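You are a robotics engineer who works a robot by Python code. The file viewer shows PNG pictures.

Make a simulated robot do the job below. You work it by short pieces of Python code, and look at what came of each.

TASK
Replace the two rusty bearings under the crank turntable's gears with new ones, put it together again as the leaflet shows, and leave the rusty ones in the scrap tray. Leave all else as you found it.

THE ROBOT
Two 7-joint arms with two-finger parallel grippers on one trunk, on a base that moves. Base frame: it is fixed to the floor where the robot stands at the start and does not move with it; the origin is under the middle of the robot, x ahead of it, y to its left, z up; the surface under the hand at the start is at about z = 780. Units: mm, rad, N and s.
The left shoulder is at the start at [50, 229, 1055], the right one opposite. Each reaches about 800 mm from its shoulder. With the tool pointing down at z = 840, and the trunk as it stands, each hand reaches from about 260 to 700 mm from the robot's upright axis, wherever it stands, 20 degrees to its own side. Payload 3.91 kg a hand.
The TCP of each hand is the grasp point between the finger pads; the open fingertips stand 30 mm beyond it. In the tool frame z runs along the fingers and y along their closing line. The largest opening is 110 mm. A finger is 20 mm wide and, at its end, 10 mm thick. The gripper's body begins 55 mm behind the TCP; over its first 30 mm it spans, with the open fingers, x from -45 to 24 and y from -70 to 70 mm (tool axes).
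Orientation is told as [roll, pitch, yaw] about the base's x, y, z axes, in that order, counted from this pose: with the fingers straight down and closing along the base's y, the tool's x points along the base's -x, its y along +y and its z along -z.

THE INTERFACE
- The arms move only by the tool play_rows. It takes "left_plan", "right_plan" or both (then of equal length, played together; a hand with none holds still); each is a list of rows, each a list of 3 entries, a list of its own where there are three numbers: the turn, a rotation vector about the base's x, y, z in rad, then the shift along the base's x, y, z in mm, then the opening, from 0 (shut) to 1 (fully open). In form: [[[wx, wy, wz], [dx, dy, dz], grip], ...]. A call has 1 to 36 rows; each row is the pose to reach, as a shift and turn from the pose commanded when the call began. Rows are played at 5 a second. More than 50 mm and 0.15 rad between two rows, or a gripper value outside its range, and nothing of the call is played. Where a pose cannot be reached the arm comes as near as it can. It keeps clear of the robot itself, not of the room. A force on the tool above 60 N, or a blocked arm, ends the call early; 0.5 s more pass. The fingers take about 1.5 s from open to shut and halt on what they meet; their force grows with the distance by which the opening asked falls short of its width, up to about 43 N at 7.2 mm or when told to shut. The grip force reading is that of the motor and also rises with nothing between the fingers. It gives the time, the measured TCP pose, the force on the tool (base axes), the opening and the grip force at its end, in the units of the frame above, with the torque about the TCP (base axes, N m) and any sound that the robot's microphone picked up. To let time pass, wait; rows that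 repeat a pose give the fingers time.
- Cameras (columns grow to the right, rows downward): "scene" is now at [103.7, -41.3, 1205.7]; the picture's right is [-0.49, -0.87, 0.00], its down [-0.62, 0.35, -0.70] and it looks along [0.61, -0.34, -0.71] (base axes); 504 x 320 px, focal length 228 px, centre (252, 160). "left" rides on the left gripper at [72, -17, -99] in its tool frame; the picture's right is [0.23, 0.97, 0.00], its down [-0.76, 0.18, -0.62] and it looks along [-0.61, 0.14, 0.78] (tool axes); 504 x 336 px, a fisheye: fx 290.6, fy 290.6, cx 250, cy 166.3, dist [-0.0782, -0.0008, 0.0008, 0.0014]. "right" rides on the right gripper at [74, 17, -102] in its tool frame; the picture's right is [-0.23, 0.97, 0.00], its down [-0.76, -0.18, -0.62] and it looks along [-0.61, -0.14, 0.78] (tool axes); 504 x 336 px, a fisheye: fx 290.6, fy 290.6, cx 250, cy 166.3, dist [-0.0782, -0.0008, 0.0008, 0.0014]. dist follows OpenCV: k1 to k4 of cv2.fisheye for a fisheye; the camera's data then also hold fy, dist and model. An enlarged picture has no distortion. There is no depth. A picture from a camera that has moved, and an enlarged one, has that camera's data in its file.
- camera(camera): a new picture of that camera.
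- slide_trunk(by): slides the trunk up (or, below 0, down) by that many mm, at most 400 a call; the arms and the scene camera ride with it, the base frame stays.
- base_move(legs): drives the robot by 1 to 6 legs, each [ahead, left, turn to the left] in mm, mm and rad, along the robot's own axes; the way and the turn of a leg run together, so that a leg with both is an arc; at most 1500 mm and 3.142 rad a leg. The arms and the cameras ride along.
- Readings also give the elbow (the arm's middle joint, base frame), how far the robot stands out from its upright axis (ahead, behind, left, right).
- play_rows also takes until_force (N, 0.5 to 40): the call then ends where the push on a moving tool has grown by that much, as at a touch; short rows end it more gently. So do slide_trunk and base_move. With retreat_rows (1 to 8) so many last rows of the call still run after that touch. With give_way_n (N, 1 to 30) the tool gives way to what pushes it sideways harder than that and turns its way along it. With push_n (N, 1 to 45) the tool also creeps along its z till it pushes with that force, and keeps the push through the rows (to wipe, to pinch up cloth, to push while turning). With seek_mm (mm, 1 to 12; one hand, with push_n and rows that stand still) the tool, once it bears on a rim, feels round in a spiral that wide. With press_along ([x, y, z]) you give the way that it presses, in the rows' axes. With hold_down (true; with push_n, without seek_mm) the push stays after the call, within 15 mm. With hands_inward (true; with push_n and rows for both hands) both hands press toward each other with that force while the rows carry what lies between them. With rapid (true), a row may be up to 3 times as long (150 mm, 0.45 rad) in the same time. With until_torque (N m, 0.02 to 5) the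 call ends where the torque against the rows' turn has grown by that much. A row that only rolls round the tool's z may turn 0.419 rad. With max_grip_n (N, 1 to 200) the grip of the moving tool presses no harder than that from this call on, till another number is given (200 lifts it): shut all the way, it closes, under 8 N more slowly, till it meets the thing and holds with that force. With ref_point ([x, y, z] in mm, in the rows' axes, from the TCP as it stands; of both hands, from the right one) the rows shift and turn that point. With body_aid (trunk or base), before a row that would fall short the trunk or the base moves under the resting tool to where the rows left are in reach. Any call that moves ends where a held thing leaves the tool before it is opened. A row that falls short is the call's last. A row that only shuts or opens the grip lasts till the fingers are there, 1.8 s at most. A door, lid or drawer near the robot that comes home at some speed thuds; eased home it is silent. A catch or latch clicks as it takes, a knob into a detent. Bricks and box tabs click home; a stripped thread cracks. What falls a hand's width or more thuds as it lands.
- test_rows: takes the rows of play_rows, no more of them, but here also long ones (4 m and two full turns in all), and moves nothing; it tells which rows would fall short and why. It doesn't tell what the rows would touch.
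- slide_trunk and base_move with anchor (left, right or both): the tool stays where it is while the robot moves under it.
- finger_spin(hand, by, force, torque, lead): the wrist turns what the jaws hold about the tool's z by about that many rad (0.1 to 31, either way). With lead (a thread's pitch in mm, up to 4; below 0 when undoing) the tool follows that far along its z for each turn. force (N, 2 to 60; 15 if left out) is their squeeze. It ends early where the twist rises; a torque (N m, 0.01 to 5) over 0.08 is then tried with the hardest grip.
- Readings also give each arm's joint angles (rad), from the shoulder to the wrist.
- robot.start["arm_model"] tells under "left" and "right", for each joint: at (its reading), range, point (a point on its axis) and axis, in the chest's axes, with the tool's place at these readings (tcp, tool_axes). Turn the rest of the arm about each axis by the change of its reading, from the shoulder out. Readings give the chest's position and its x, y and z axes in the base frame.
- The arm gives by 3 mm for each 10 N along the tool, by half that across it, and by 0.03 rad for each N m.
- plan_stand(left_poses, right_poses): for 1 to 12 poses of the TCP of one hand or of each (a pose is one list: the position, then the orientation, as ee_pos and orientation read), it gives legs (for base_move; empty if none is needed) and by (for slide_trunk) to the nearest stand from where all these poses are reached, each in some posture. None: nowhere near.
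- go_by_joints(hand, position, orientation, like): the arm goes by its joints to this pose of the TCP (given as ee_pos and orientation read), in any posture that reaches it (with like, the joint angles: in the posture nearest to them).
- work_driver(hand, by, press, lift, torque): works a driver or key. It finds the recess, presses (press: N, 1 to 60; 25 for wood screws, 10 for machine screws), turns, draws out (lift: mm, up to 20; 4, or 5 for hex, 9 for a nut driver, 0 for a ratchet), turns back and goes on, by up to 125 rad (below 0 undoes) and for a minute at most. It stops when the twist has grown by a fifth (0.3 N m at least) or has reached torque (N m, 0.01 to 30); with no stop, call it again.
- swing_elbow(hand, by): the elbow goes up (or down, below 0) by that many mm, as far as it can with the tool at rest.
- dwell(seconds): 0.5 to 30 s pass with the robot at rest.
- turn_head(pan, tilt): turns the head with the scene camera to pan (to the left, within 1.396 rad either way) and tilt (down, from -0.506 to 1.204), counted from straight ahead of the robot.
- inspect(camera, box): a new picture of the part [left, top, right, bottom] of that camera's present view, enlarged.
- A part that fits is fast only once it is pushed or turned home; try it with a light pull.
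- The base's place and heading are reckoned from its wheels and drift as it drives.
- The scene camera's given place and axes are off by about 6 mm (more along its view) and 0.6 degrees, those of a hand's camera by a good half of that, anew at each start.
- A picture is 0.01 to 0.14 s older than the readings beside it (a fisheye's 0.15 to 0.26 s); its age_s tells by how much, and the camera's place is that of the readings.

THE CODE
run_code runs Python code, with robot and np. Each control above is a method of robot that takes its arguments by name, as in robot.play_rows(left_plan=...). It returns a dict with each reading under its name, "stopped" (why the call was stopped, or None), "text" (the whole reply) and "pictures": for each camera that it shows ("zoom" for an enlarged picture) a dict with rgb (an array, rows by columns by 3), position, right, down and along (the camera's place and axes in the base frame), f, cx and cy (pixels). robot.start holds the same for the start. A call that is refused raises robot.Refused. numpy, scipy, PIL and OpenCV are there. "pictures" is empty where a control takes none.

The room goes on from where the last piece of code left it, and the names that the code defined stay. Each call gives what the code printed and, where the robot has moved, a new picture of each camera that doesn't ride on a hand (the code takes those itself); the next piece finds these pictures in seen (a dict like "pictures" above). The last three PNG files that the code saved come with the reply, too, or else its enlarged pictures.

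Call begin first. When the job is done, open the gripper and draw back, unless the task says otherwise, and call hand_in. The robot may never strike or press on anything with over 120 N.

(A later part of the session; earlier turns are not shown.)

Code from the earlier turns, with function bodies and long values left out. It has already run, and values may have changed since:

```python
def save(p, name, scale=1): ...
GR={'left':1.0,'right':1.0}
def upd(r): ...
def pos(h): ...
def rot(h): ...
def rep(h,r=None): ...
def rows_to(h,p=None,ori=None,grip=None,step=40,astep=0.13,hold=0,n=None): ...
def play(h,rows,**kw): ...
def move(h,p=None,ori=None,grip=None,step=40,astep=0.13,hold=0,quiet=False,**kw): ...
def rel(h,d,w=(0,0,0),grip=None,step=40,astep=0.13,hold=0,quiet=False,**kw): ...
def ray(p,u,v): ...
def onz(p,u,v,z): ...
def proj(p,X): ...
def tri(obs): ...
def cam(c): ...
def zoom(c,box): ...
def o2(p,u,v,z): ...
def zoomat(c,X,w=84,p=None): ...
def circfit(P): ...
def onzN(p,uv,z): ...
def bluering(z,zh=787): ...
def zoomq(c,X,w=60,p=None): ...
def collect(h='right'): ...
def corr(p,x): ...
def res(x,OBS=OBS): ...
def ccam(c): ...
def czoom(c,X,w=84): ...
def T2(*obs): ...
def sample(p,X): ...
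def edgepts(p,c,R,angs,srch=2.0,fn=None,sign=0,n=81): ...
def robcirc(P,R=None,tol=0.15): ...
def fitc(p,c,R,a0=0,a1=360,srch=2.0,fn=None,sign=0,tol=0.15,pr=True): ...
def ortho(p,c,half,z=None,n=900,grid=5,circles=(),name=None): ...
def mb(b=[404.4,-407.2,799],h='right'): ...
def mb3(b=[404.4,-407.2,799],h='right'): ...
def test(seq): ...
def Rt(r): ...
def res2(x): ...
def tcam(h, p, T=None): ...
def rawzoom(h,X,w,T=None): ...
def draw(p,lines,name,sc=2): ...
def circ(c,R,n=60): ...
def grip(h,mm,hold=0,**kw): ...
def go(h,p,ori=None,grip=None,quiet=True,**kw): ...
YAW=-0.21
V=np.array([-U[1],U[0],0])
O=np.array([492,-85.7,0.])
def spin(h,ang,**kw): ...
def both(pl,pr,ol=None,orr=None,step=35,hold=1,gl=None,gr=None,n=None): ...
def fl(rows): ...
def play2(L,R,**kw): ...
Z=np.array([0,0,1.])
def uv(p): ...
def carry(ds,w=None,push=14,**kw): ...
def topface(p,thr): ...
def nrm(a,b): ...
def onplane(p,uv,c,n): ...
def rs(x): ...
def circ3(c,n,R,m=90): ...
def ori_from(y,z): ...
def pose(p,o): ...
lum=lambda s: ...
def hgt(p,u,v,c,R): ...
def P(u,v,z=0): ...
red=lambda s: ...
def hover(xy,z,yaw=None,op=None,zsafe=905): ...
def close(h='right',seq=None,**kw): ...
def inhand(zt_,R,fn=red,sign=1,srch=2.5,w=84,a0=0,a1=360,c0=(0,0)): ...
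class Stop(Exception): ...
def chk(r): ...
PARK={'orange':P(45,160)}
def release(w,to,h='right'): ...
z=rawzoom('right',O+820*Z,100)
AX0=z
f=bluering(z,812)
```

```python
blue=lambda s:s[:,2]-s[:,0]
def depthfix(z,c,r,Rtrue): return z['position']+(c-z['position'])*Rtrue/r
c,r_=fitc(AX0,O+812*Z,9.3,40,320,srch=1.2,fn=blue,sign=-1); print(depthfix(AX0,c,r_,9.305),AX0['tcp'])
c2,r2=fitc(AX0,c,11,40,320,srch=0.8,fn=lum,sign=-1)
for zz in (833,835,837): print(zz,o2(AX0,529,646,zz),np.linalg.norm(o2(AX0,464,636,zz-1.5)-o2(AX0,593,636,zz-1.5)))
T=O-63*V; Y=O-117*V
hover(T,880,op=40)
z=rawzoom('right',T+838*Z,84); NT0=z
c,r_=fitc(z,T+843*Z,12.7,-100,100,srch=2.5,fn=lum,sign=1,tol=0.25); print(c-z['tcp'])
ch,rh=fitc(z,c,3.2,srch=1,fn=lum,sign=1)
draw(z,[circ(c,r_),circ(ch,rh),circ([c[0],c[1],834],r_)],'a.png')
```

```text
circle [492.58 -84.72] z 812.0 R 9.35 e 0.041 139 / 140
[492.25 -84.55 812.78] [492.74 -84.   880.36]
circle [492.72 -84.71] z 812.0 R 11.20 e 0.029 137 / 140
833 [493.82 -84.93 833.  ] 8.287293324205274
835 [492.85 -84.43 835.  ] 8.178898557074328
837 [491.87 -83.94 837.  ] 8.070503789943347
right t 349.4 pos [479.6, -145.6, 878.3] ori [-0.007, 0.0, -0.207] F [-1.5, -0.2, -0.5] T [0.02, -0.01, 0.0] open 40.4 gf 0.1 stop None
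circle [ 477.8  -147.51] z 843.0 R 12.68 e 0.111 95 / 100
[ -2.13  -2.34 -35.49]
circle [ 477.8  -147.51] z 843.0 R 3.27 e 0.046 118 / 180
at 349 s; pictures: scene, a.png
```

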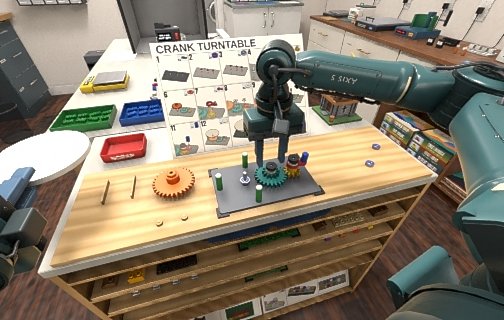

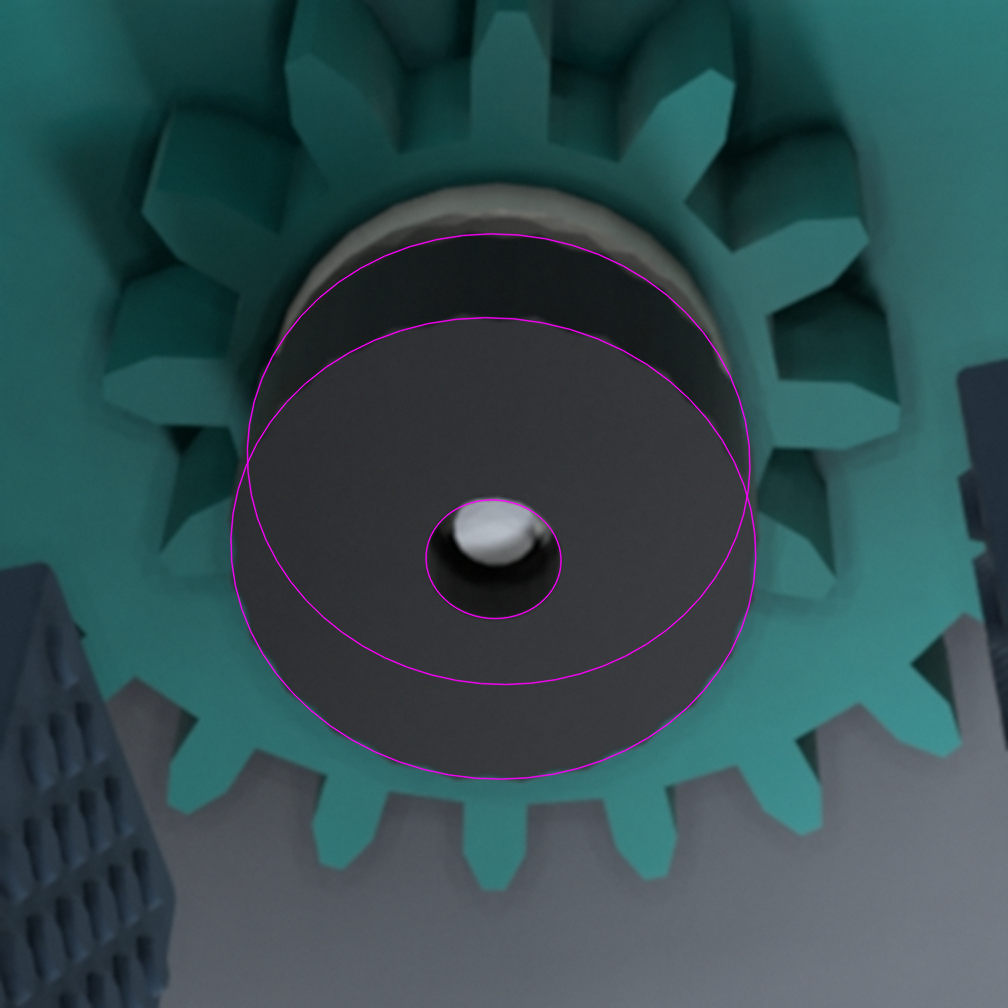

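```python
def nutrel(ztop,c0=None):
    z=rawzoom('right',np.r_[pos('right')[:2],ztop],84)
    c0=z['tcp'] if c0 is None else c0
    c,r_=fitc(z,np.array([c0[0],c0[1],ztop]),12.7,-75,75,srch=3,fn=lum,sign=1,tol=0.25)
    ch,rh=fitc(z,c,3.27,srch=1.2,fn=lum,sign=1)
    print('rel',ch-z['tcp']); return ch-z['tcp'],z
rel('right',(-2.1,-2.3,-14),(0.005,0,0),step=5,hold=1,until_force=4)
d,z=nutrel(843)
for k in range(3):
    if np.linalg.norm(d[:2])<0.45: break
    rel('right',(d[0],d[1],0),hold=2); d,z=nutrel(843)
save(z,'a.png',2)
NTg=rawzoom('right',T+838*Z,200)
```

```text
right t 350.4 pos [477.7, -148.4, 865.7] ori [0.001, -0.003, -0.207] F [-0.2, -0.2, -0.1] T [0.02, 0.0, -0.01] open 40.4 gf 0.1 stop None
circle [ 477.84 -148.68] z 843.0 R 12.42 e 0.107 71 / 75
circle [ 477.75 -148.64] z 843.0 R 3.21 e 0.041 134 / 180
rel [ -0.52  -0.28 -22.74]
right t 351.1 pos [475.8, -148.3, 864.6] ori [0.001, -0.003, -0.207] F [-0.5, 0.1, -0.1] T [-0.01, 0.02, 0.01] open 40.4 gf 0.0 stop None
circle [ 478.48 -148.59] z 843.0 R 12.67 e 0.108 75 / 75
circle [ 478.47 -148.57] z 843.0 R 3.25 e 0.043 132 / 180
rel [  1.6   -0.41 -22.29]
right t 351.8 pos [478.3, -148.9, 866.2] ori [0.001, -0.003, -0.207] F [0.6, 0.2, 0.0] T [0.0, 0.02, -0.01] open 40.4 gf 0.0 stop None
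circle [ 479.23 -148.39] z 843.0 R 12.70 e 0.110 71 / 75
circle [ 479.14 -148.35] z 843.0 R 3.28 e 0.040 133 / 180
rel [ -0.23  -0.54 -23.24]
right t 352.5 pos [478.3, -148.8, 866.2] ori [0.001, -0.003, -0.207] F [0.8, 0.5, 0.7] T [-0.02, 0.01, 0.03] open 40.4 gf 0.1 stop None
circle [ 479.34 -148.39] z 843.0 R 12.70 e 0.108 71 / 75
circle [ 479.24 -148.36] z 843.0 R 3.28 e 0.032 130 / 180
rel [ -0.12  -0.65 -23.19]
at 353 s; pictures: scene, a.png
```

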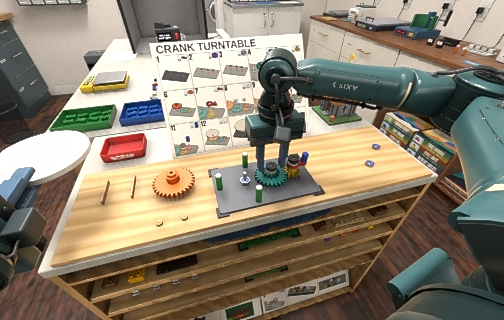

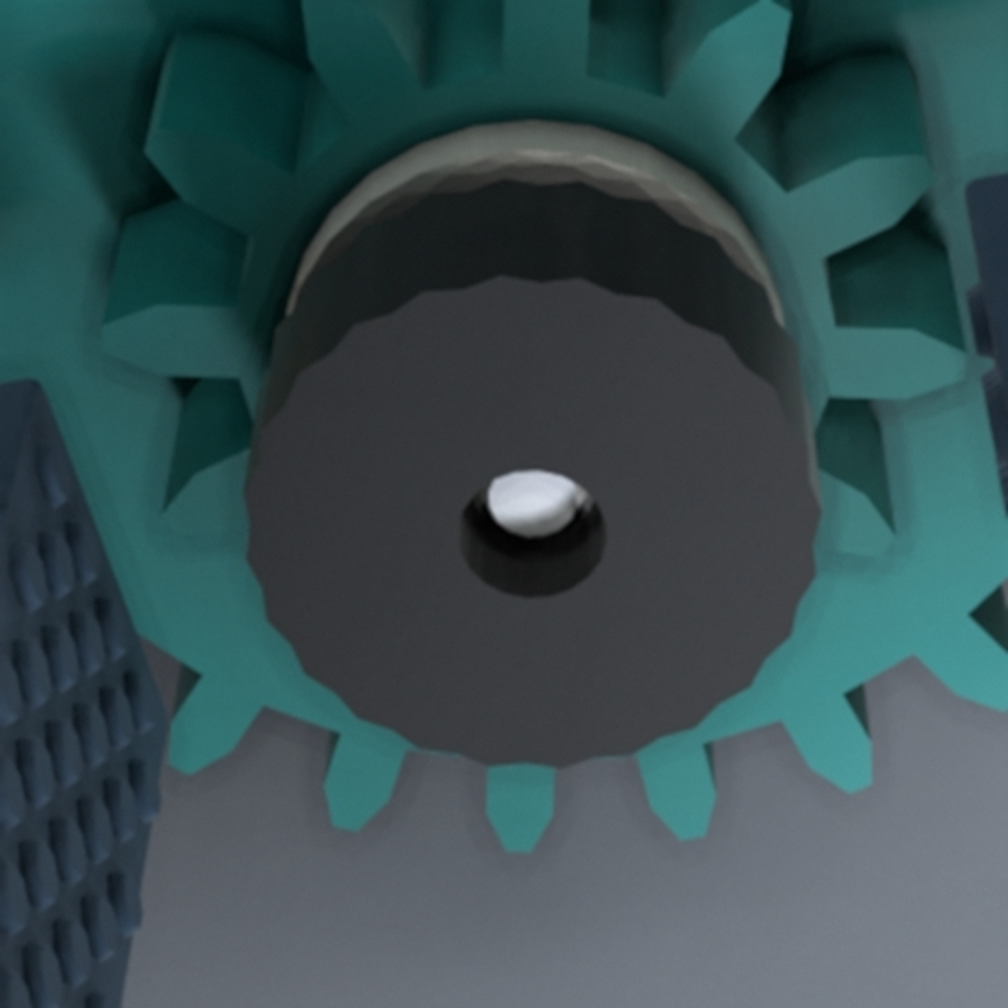

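```python
rel('right',(0,-0.2,-1.2),hold=1,grip=33/110)
d,z=nutrel(843); 
r=upd(robot.finger_spin(hand='right',by=-6.28,lead=-1.0,force=20,torque=0.5)); print(r['text'])
```

```text
right t 353.0 pos [478.0, -149.0, 864.7] ori [0.001, -0.003, -0.207] F [-0.2, 0.1, 0.5] T [-0.02, 0.0, 0.0] open 33.4 gf 0.1 stop None
circle [ 478.38 -148.1 ] z 843.0 R 12.66 e 0.109 75 / 75
circle [ 478.33 -148.08] z 843.0 R 3.26 e 0.040 129 / 180
rel [ -0.43   0.08 -22.34]
time: 383.4
left_ee_pos: [501.2, 261.0, 952.4]
left_orientation: [1.576, -0.001, -1.78]
left_ft_force: [-0.1, -0.5, -1.0]
left_mean force: [-0.09, -0.04, -1.11]
left_wrist_torque: [0.02, 0.05, -0.05]
left_opening: 9.2
left_grasp_force: 42.9
left_joint angles: [1.787, 0.908, -2.173, 2.468, -0.342, -1.375, 0.38]
left_elbow: [293.1, 579.5, 1065.1]
right_ee_pos: [477.7, -147.8, 865.8]
right_orientation: [0.001, -0.002, -0.222]
right_ft_force: [0.3, 0.5, -1.2]
right_mean force: [-0.13, 0.2, 0.4]
right_wrist_torque: [0.02, 0.01, -0.01]
right_opening: 39.0
right_grasp_force: 0.1
right_joint angles: [1.351, 0.997, -1.215, 1.909, -1.628, 1.768, -2.035]
right_elbow: [273.4, -362.5, 998.5]
trunk travel left (down, up): [-250.0, 253.0]
robot x, y, heading: [42.2, 115.5, -0.005]
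stands out: [489.0, 295.0, 532.0, 548.0]
chest position: [43.4, 114.4, 1031.6]
chest axes: [[1.0, -0.0004, -0.0001], [0.0004, 1.0, 0.0], [0.0001, 0.0, 1.0]]
head pan, tilt: [-0.497, 0.7]
fingers rolled: -6.283
strokes: 3
at 383 s; pictures: scene, 705_zoom.png
```

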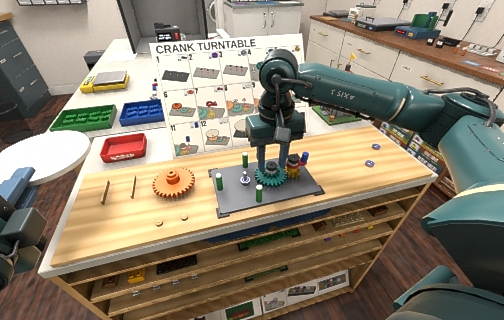

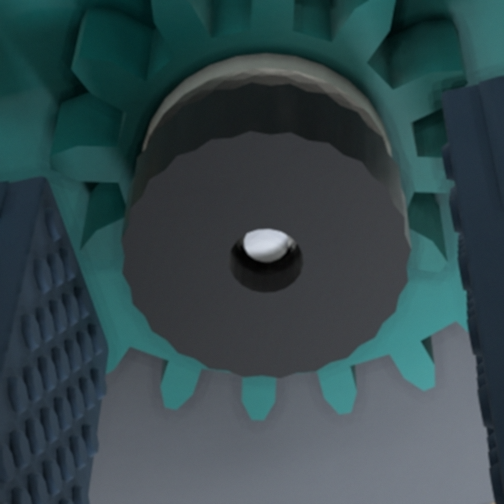

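```python
d,z=nutrel(844); save(z,'a.png',2)
save(zoomat('scene',T+835*Z,84),'b.png',2)
```

```text
circle [ 479.1  -148.28] z 844.0 R 12.70 e 0.107 75 / 75
circle [ 479.06 -148.25] z 844.0 R 3.26 e 0.040 143 / 180
rel [  1.39  -0.68 -21.5 ]
at 383 s; pictures: a.png, b.png
```

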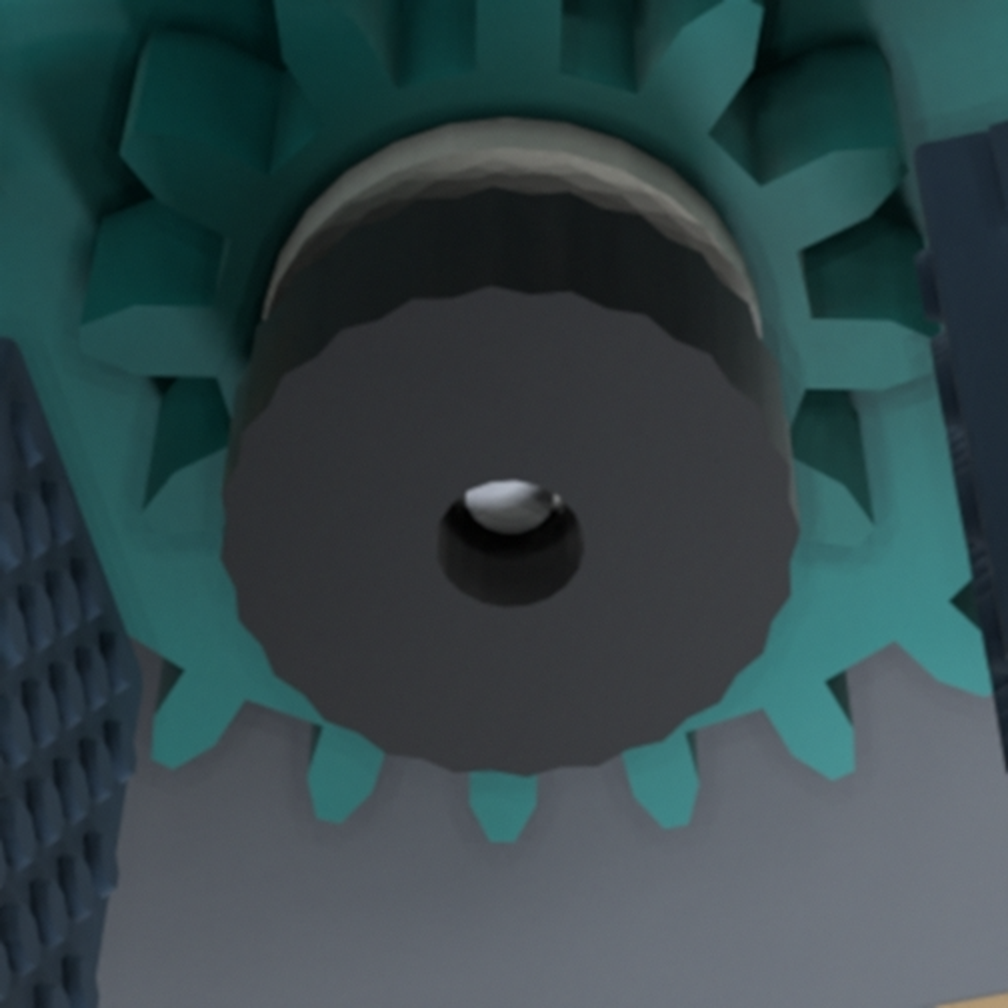

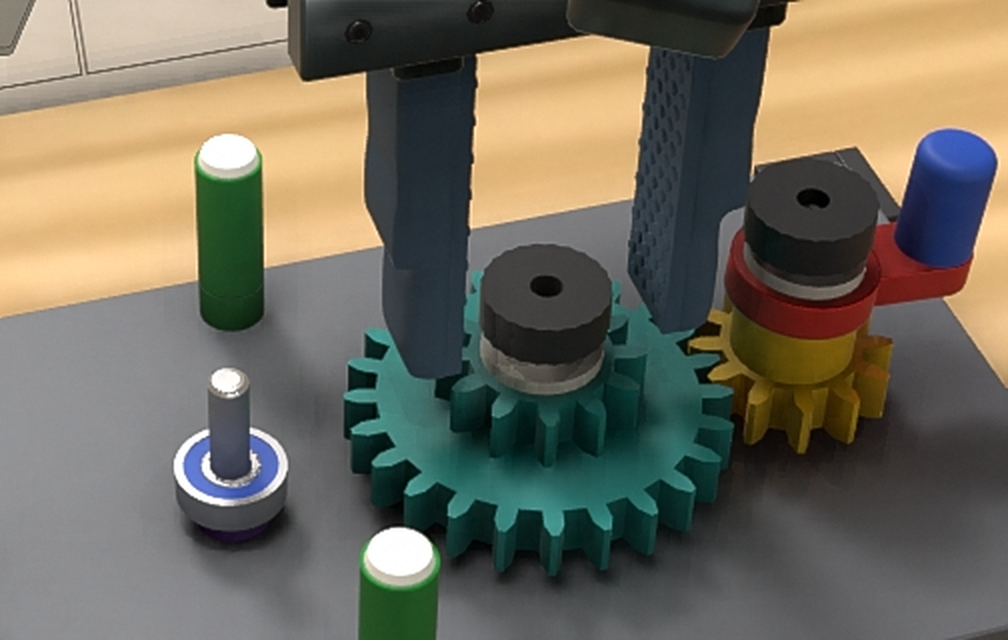

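```python
def nutrel(ztop,c0=None):
    z=rawzoom('right',np.r_[pos('right')[:2],ztop],84)
    c0=z['tcp'] if c0 is None else c0
    c,r_=fitc(z,np.array([c0[0],c0[1],ztop]),12.7,-75,75,srch=3,fn=lum,sign=1,tol=0.3,pr=False)
    ch,rh=fitc(z,c,3.27,srch=1.2,fn=lum,sign=1,pr=False)
    X=depthfix(z,ch,r_,12.68)
    print('nut',X,'R %.2f %.2f'%(r_,rh),'rel',X-z['tcp']); return X-z['tcp'],z
def spinrep(r):
    rep('right'); print([l for l in r['text'].split('\n') if not l.startswith(('left','right_','trunk','robot x','stands','chest','head','time'))])
rel('right',(1.0,-0.5,0),hold=2); d,z=nutrel(844)
r=upd(robot.finger_spin(hand='right',by=-25,lead=-1.0,force=20)); spinrep(r)
d,z=nutrel(848); save(z,'a.png',2)
save(zoomat('scene',T+835*Z,84),'b.png',2)
```

```text
right t 384.1 pos [477.6, -148.6, 864.7] ori [0.001, -0.002, -0.222] F [0.1, 0.3, 0.2] T [0.03, 0.0, -0.01] open 32.9 gf 0.0 stop None
nut [ 479.31 -147.99  843.83] R 12.66 3.26 rel [  0.34  -0.01 -21.13]
right t 452.8 pos [478.3, -147.9, 868.2] ori [-0.004, 0.009, 0.3] F [-0.6, -0.1, -0.9] T [0.0, -0.01, 0.02] open 38.4 gf 0.0 stop None
['fingers rolled: -16.232', 'strokes: 6']
nut [ 479.68 -148.05  846.72] R 12.55 3.25 rel [  0.73  -0.27 -21.86]
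at 453 s; pictures: scene, a.png, b.png
```

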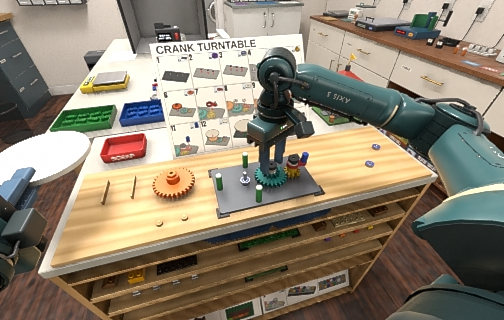

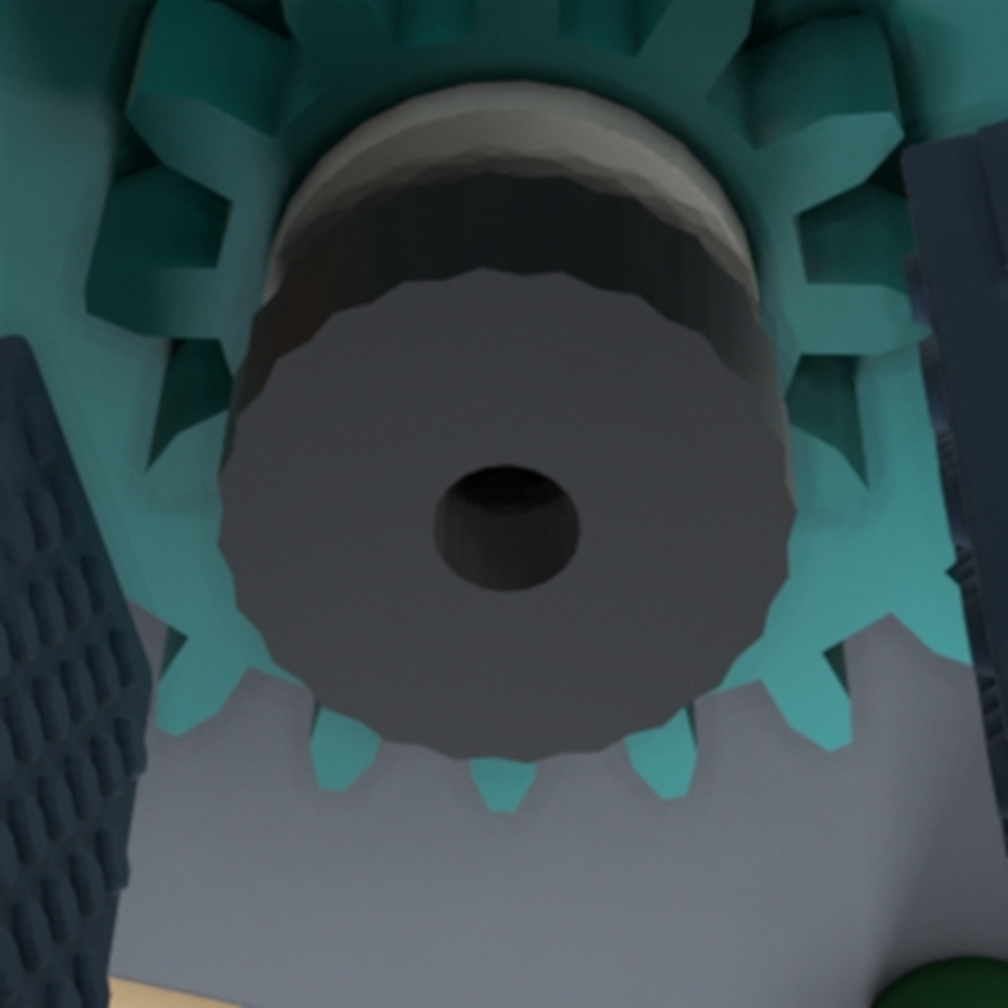

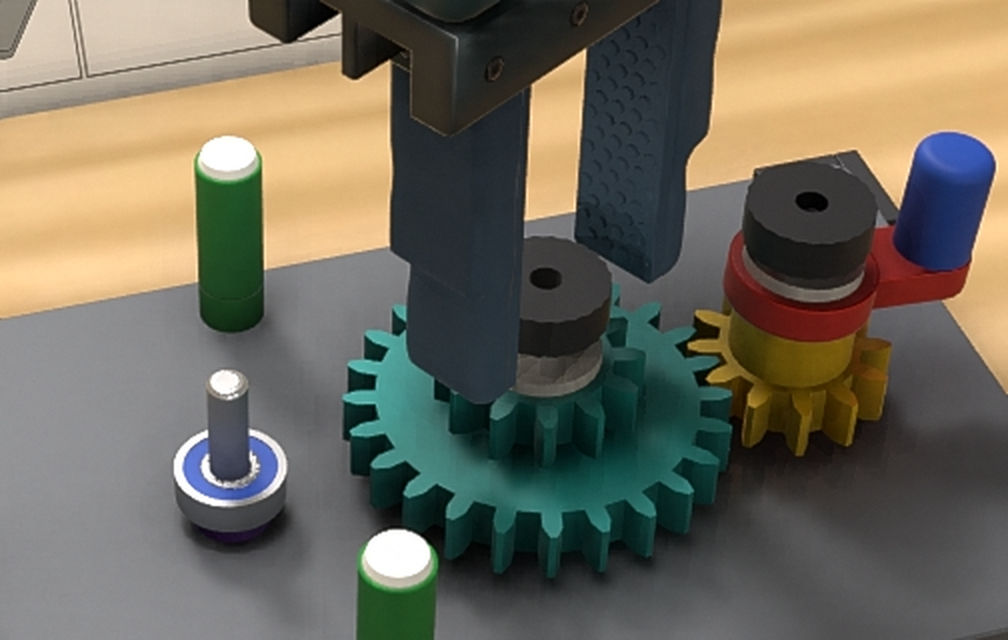

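```python
r=upd(robot.finger_spin(hand='right',by=-16,lead=-1.0,force=20)); spinrep(r)
d,z=nutrel(pos('right')[2]-21.5); save(z,'a.png',2)
save(zoomat('scene',T+835*Z,84),'b.png',2)
```

```text
right t 469.4 pos [479.9, -147.3, 873.3] ori [-0.003, 0.007, 0.298] F [-0.2, 0.6, 0.1] T [0.0, 0.01, 0.02] open 24.3 gf 21.6 stop it has come off its thread and is still held
['fingers rolled: -3.142', 'strokes: 2', 'stopped: it has come off its thread and is still held']
nut [ 481.96 -147.15  849.77] R 12.48 3.29 rel [  1.02  -0.47 -23.92]
at 469 s; pictures: scene, a.png, b.png
```

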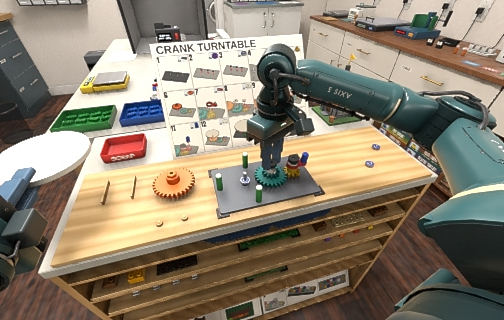

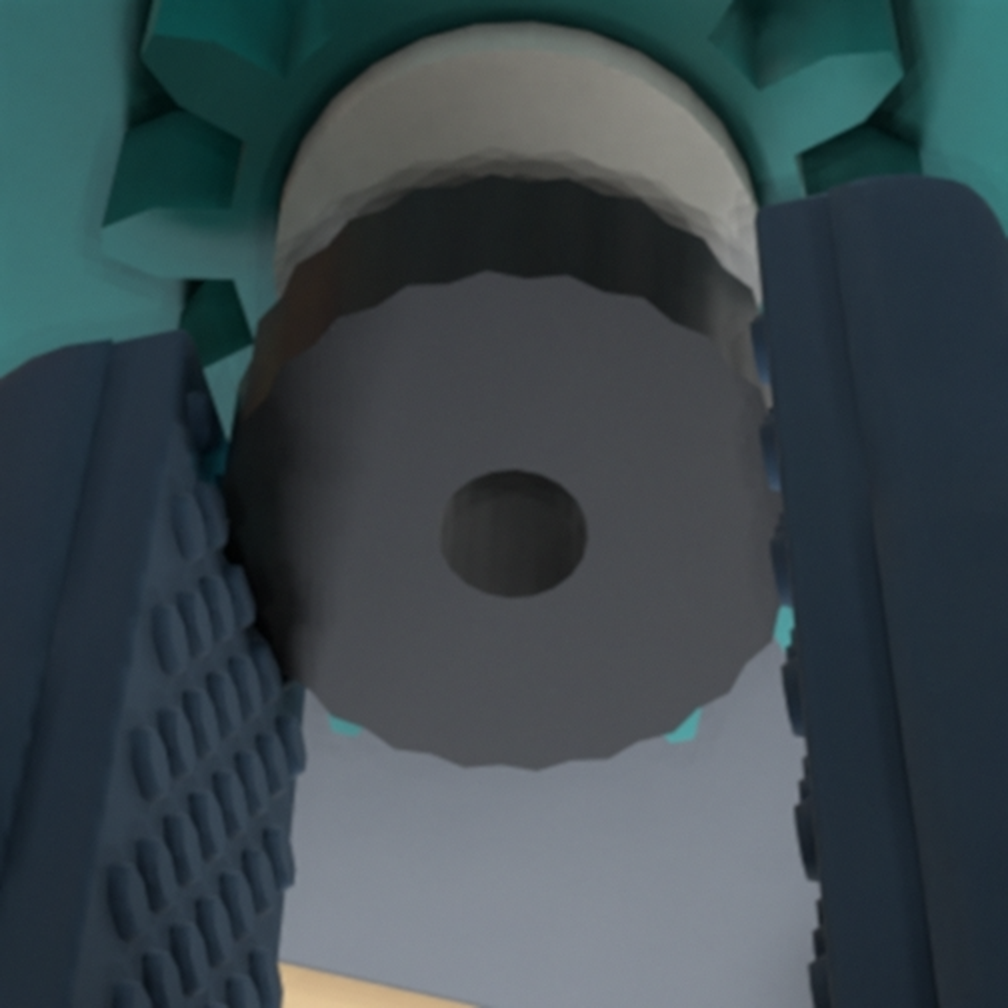

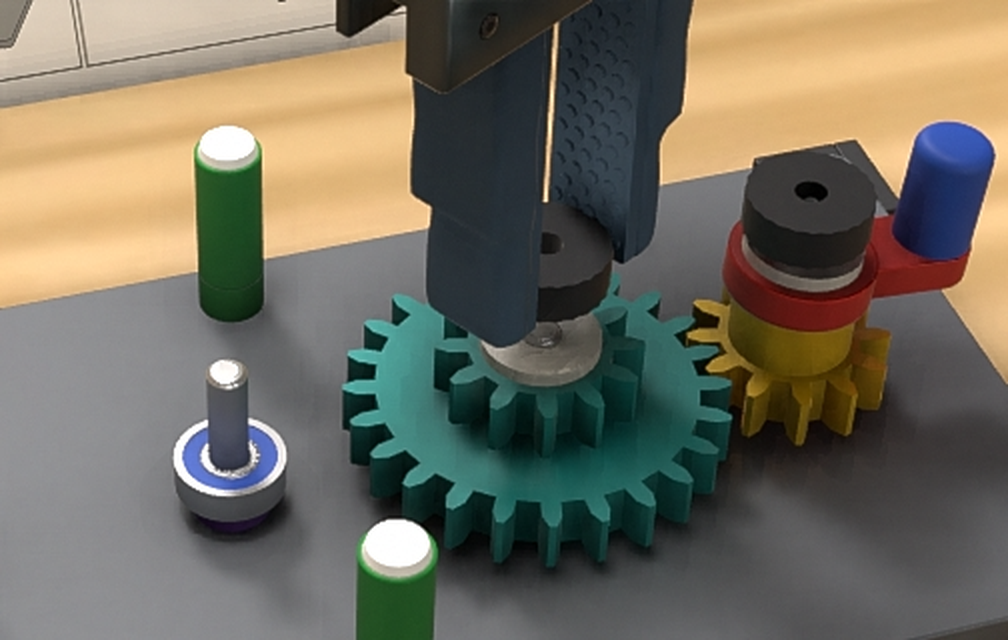

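```python
GR['right']=0.0
chk(rel('right',(0,0,22),step=3,hold=1,max_grip_n=200))
def putdown(name,xy,ztouch,w,opento,zcarry=None,yaw=None,up=45,force=2.5,step=12):
    yaw=YAW if yaw is None else yaw
    PARK[name]=np.r_[xy[:2],0]
    zc=pos('right')[2] if zcarry is None else zcarry
    chk(move('right',np.r_[xy[:2],zc],[0,0,yaw],step=step,astep=0.1,quiet=True))
    chk(move('right',np.r_[xy[:2],ztouch+6],[0,0,yaw],step=7,hold=1,quiet=True))
    r=rel('right',(0,0,-11),step=0.7,until_force=force)
    if not r['stopped'] or 'force' not in r['stopped']: raise Stop('no touch')
    release(w,opento)
    rel('right',(0,0,up),step=8,hold=1,quiet=True)
putdown('nutT',P(108,-20),826,25,38)
save(rawzoom('right',PARK['nutT']+800*Z,120),'a.png',2)
```

```text
right t 471.3 pos [479.1, -147.1, 895.7] ori [-0.001, 0.009, 0.298] F [-0.7, -0.7, 0.1] T [0.04, 0.02, -0.02] open 23.7 gf 41.7 stop None
right t 479.0 pos [594.5, -127.0, 825.6] ori [0.003, -0.002, -0.206] F [-0.9, -1.0, 1.0] T [-0.01, 0.0, 0.03] open 23.7 gf 41.3 stop stopped in row 12 (right hand): the force on the tool changed by as much as was asked; the commanded pose now lies on the row's line, as far along as the tool got
right t 480.2 pos [594.5, -127.0, 825.6] ori [0.003, -0.002, -0.206] F [0.1, 0.3, 0.1] T [0.03, 0.03, 0.02] open 38.4 gf 0.1 stop None
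at 482 s; pictures: scene, a.png
```

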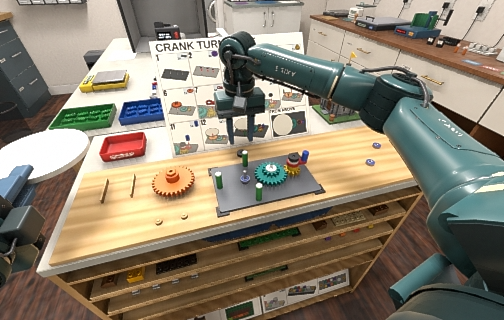

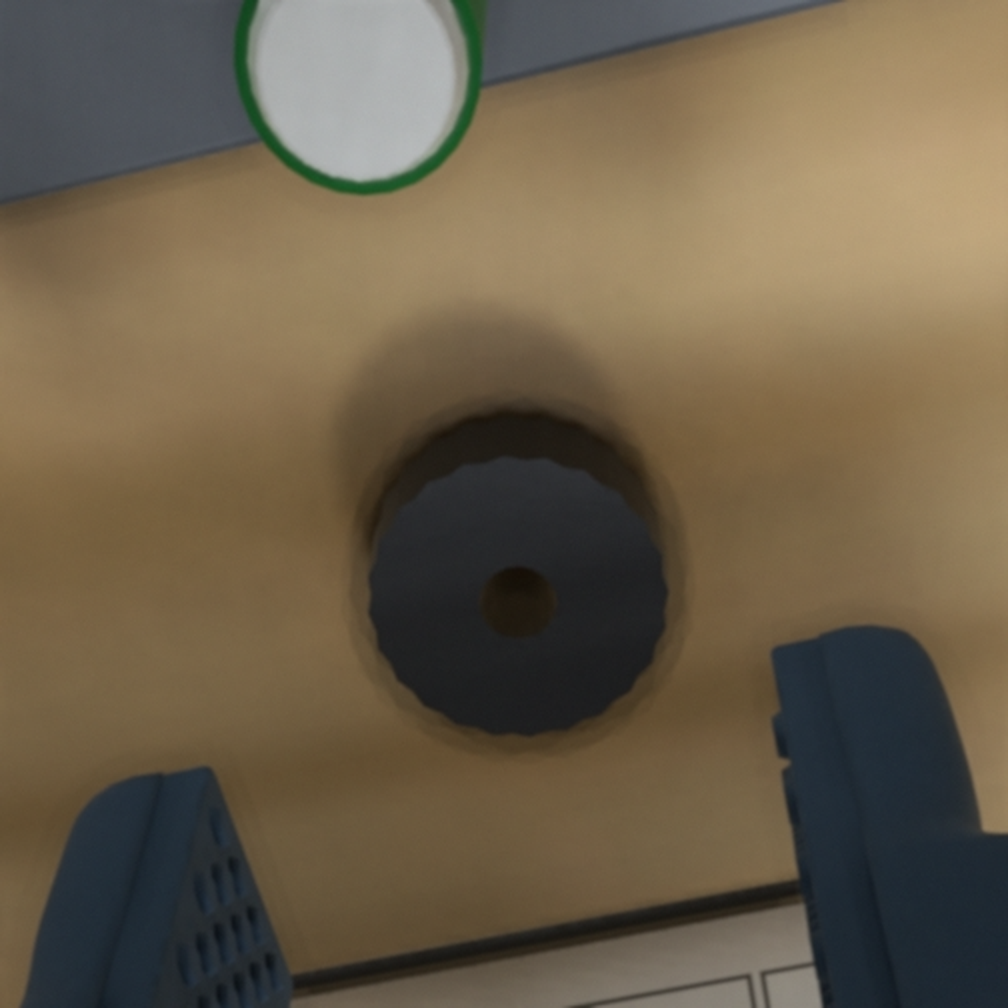

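```python
YAW2=YAW-np.pi/2
Hc=Y-30*V
hover(Hc,900,yaw=YAW2,op=34,zsafe=910)
z=rawzoom('right',Hc+12*V+848*Z,130); HV=z
c,r_=fitc(z,Y+853*Z,12.7,0,360,srch=3,fn=lum,sign=1,tol=0.3); print(depthfix(z,c,r_,12.68))
draw(z,[circ(c,r_),circ(Hc+860*Z,7.5),circ(Hc+837*Z,7.5)],'a.png')
```

```text
right t 486.8 pos [462.7, -231.9, 900.6] ori [-0.006, 0.002, -1.778] F [0.4, 0.0, 0.8] T [0.02, -0.02, 0.01] open 33.9 gf 0.1 stop None
circle [ 467.15 -201.3 ] z 853.0 R 13.68 e 0.162 98 / 180
[ 469.47 -198.24  864.14]
at 487 s; pictures: scene, a.png
```

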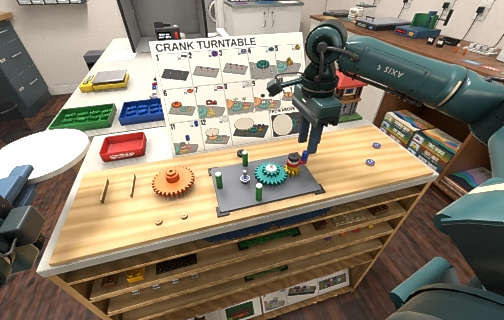

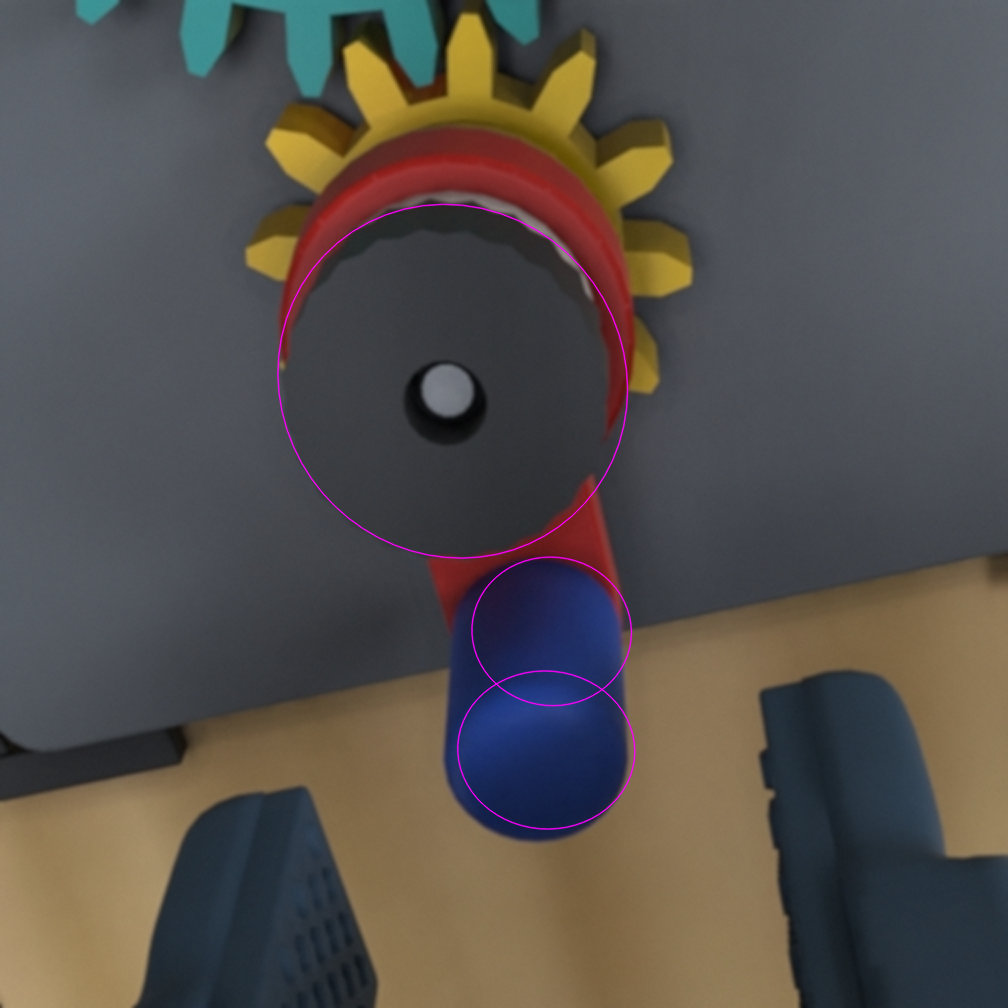

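```python
ch,rh=fitc(HV,o2(HV,446,403,853),3.27,srch=1.0,fn=lum,sign=1); print(ch-HV['tcp'])
cb,rb=fitc(HV,Hc+np.array([1,0,837]),8,20,140,srch=2,fn=blue,sign=-1)
ct,rt=fitc(HV,Hc+np.array([1,0,859]),8,170,350,srch=2,fn=blue,sign=-1)
print('arm',cb-ch,np.linalg.norm((cb-ch)[:2]))
d=cb-HV['tcp']; print(d)
rel('right',(d[0],d[1],0),(0.004,-0.002,0),hold=1)
rel('right',(0,0,872-HV['tcp'][2]),step=5,hold=1,until_force=4)
close(seq=[26,20,16,12])
HG=rawzoom('right',pos('right')-22*Z,110); save(HG,'a.png',2)
r=rel('right',(0,0,6),step=0.7,hold=3,until_force=8); print(r.get('right_mean force'))
save(zoomat('scene',Y+845*Z,84),'b.png',2)
```

```text
circle [ 466.16 -201.88] z 853.0 R 3.27 e 0.050 180 / 180
[  3.51  30.11 -47.81]
circle [ 460.32 -230.35] z 837.0 R 8.71 e 0.057 60 / 60
circle [ 460.7  -230.82] z 859.0 R 7.47 e 0.079 65 / 90
arm [ -5.83 -28.47 -16.  ] 29.061159361151308
[ -2.32   1.64 -63.81]
right t 487.4 pos [461.5, -229.1, 902.3] ori [-0.006, 0.002, -1.78] F [-0.1, 0.0, -0.2] T [0.01, 0.02, -0.01] open 33.9 gf 0.1 stop None
right t 489.0 pos [459.7, -228.9, 872.6] ori [-0.006, 0.002, -1.778] F [0.4, -0.5, 0.9] T [-0.02, -0.01, 0.0] open 33.9 gf 0.1 stop None
right t 491.2 pos [459.6, -228.6, 872.1] ori [-0.006, 0.003, -1.78] F [0.2, 0.0, 1.5] T [-0.01, -0.01, 0.0] open 15.1 gf 39.0 stop None
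   mean [0.07, -0.06, -0.04]
right t 493.8 pos [460.3, -227.9, 878.2] ori [-0.006, -0.002, -1.779] F [0.9, 0.0, -1.8] T [-0.12, -0.02, -0.01] open 15.1 gf 38.5 stop None
[0.29, 0.31, -2.87]
at 494 s; pictures: scene, a.png, b.png
```

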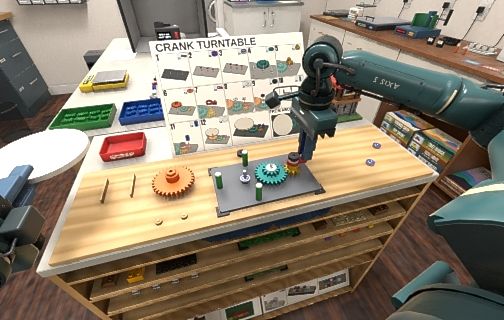

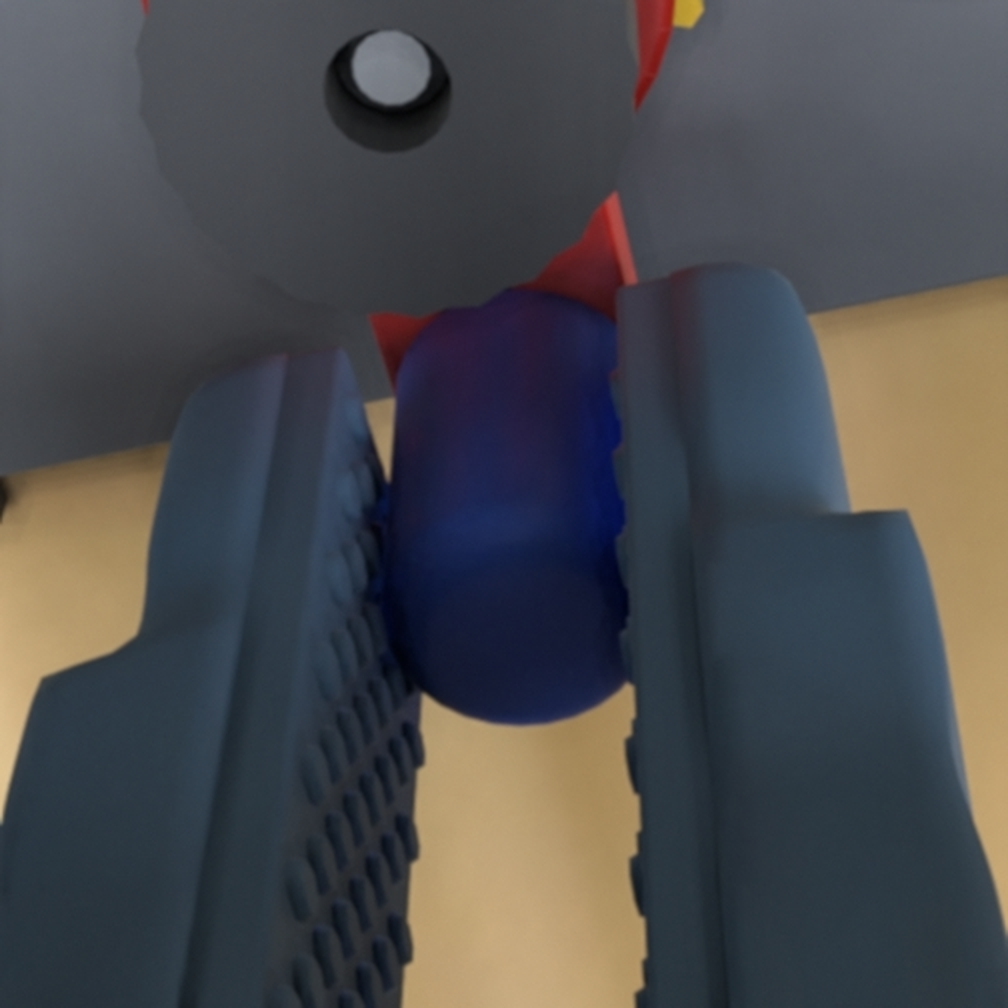

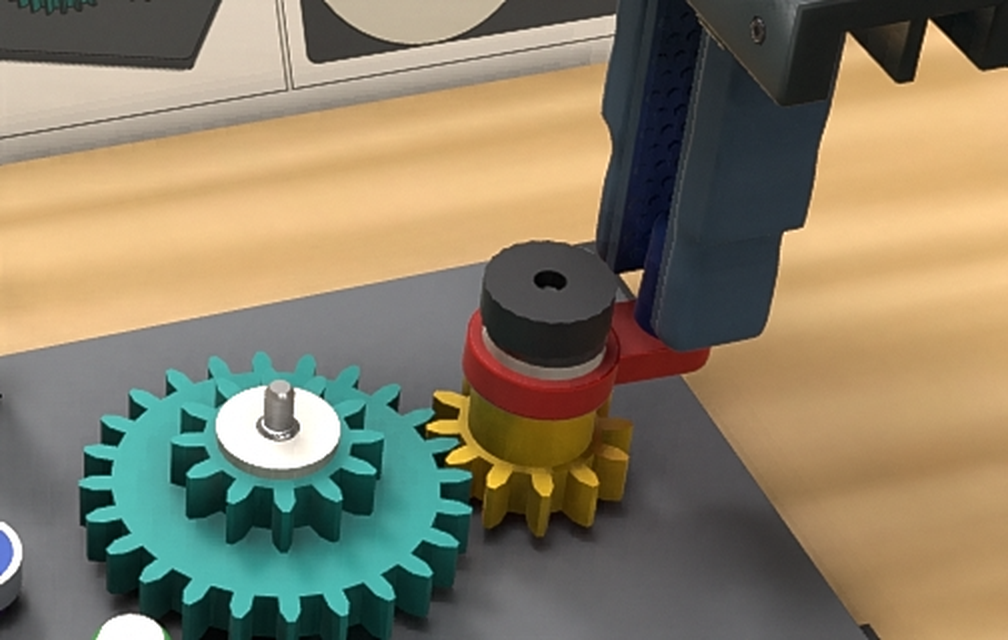

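```python
HG2=rawzoom('right',pos('right')-22*Z,110); save(HG2,'a.png',2)
save(zoomat('scene',P(-60,-150,800),84),'b.png',2)
r=rel('right',(0,0,-6),step=0.7,hold=3); print(r.get('right_mean force'))
save(zoomat('scene',P(-60,-150,800),84),'c.png',2)
```

```text
right t 496.3 pos [461.6, -230.4, 872.2] ori [-0.005, 0.001, -1.781] F [-0.1, -0.7, 1.5] T [0.03, 0.0, 0.01] open 15.1 gf 38.0 stop None
[0.0, -0.05, 1.03]
at 496 s; pictures: scene, a.png, b.png, c.png
```

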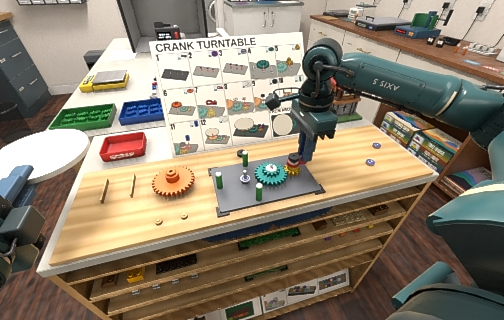

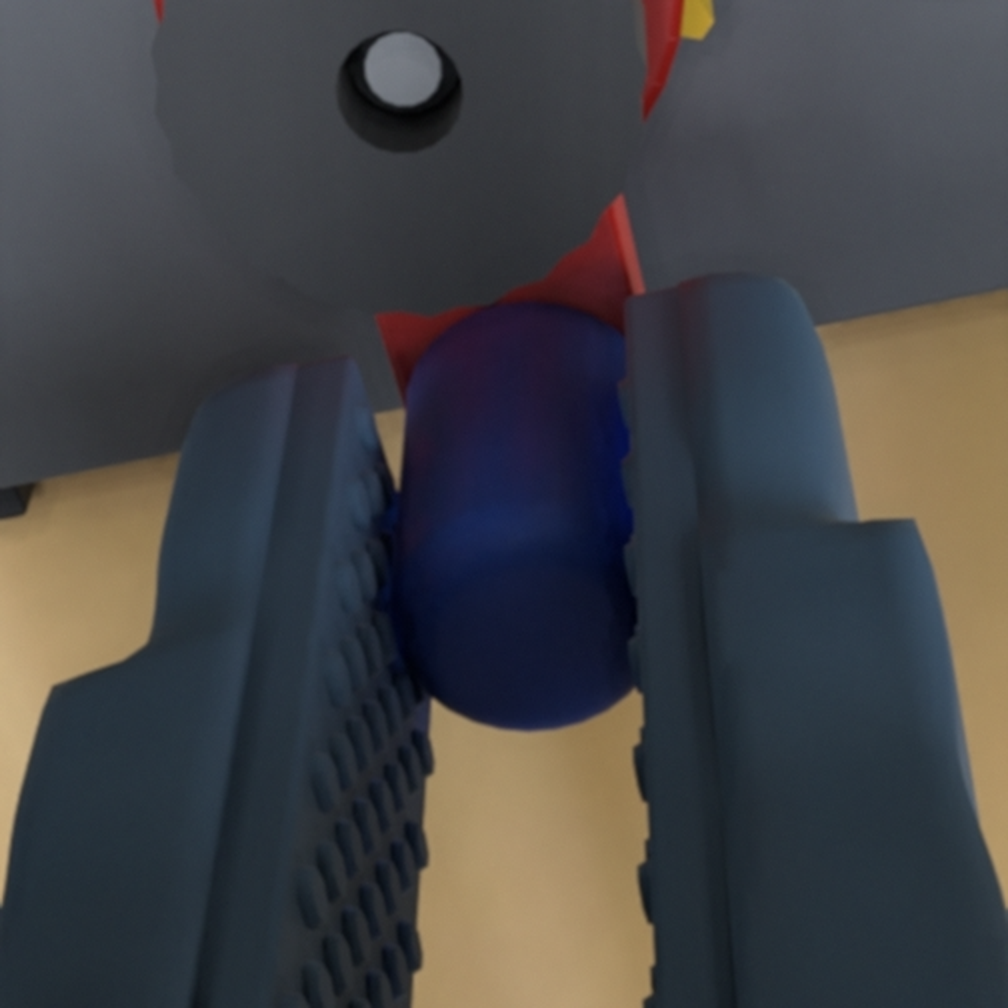

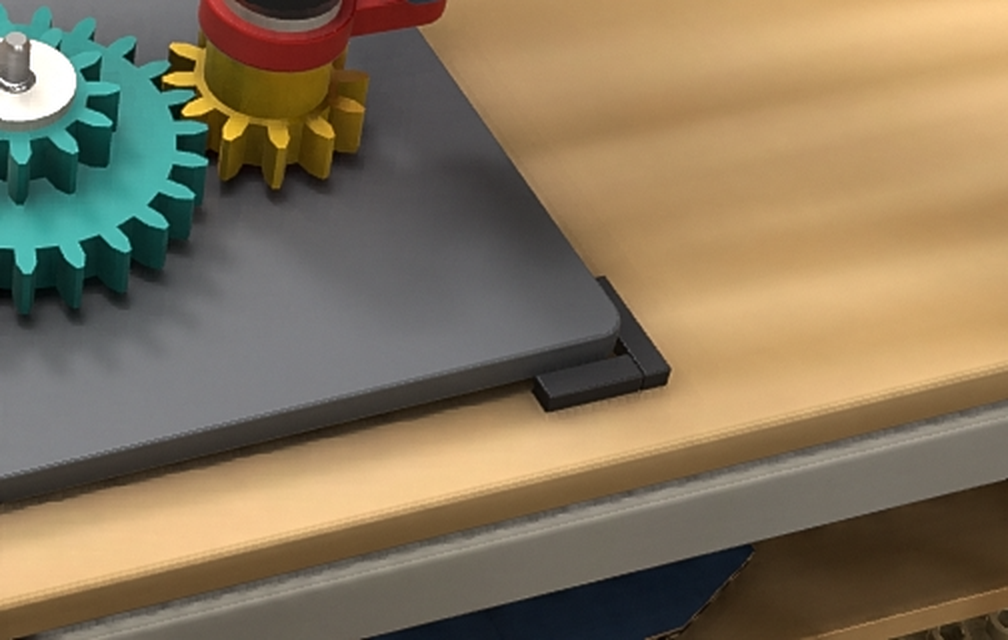

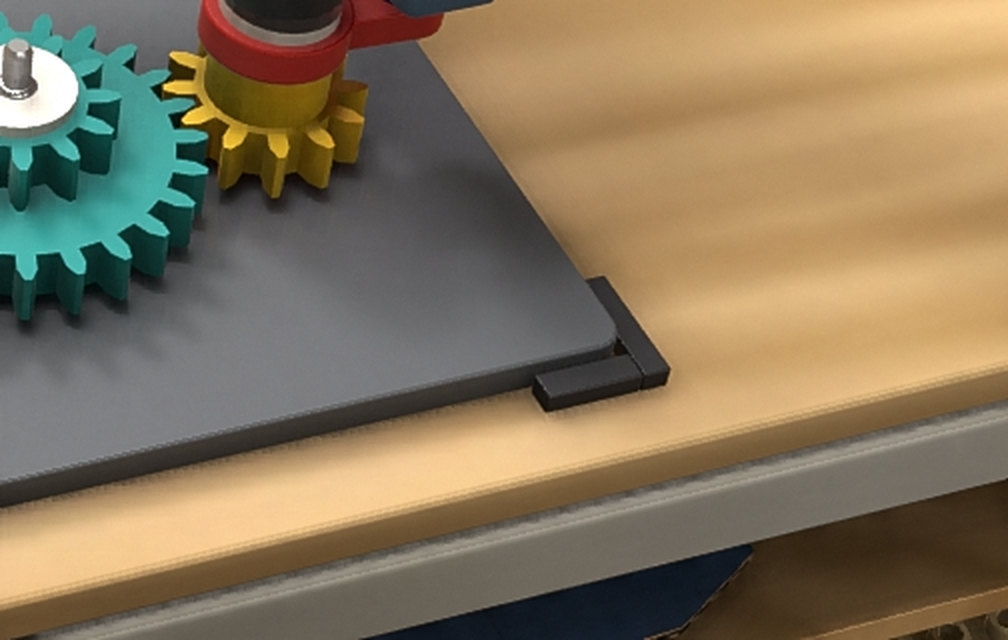

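```python
release(16,34)
rel('right',(0,0,28),step=6,hold=1)
go('right',[467,-201,893],[0,0,YAW2]); rep('right')
def nutrel(ztop,c0=None,pr=True):
    z=rawzoom('right',np.r_[pos('right')[:2],ztop],100)
    c0=z['tcp'] if c0 is None else c0
    ch,rh=fitc(z,np.array([c0[0],c0[1],ztop]),3.27,srch=2.6,fn=lum,sign=1,pr=False,tol=0.12)
    yw=np.degrees(rot('right').as_euler('xyz')[2])
    Pn=edgepts(z,ch,12.68,np.radians(np.arange(0,360,2.)),0.9)
    rr=np.linalg.norm(Pn[:,:2]-ch[:2],axis=1); good=Pn[:,3]>np.percentile(Pn[:,3],40)
    cc,r_,e,inl=robcirc(Pn[good],12.68,0.28)
    X=depthfix(z,ch,r_,12.68)
    if pr: print('nut',X,'R %.2f %.2f n %d'%(r_,rh,inl.sum()),'dc',cc-ch[:2],'rel',X-z['tcp'])
    z['ch']=ch; z['r']=r_
    return X-z['tcp'],z
d,z=nutrel(853,Y); draw(z,[circ(z['ch'],3.27),circ(z['ch'],z['r'])],'a.png')
```

```text
right t 497.5 pos [461.0, -228.4, 871.3] ori [-0.005, 0.0, -1.781] F [0.7, 0.1, 0.3] T [0.01, 0.0, 0.0] open 34.4 gf 0.2 stop None
right t 498.8 pos [461.3, -228.9, 900.5] ori [-0.005, 0.001, -1.781] F [0.4, 0.0, 0.3] T [0.02, 0.03, -0.01] open 34.4 gf 0.1 stop None
right t 500.2 pos [466.1, -200.6, 892.0] ori [0.004, -0.001, -1.779] F [0.2, 0.4, -0.3] T [-0.01, 0.0, 0.03] open 34.4 gf 0.1 stop None
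nut [ 466.68 -201.38  853.64] R 12.74 3.30 n 95 dc [-0.01  0.04] rel [  0.35  -0.3  -39.28]
at 500 s; pictures: scene, a.png
```

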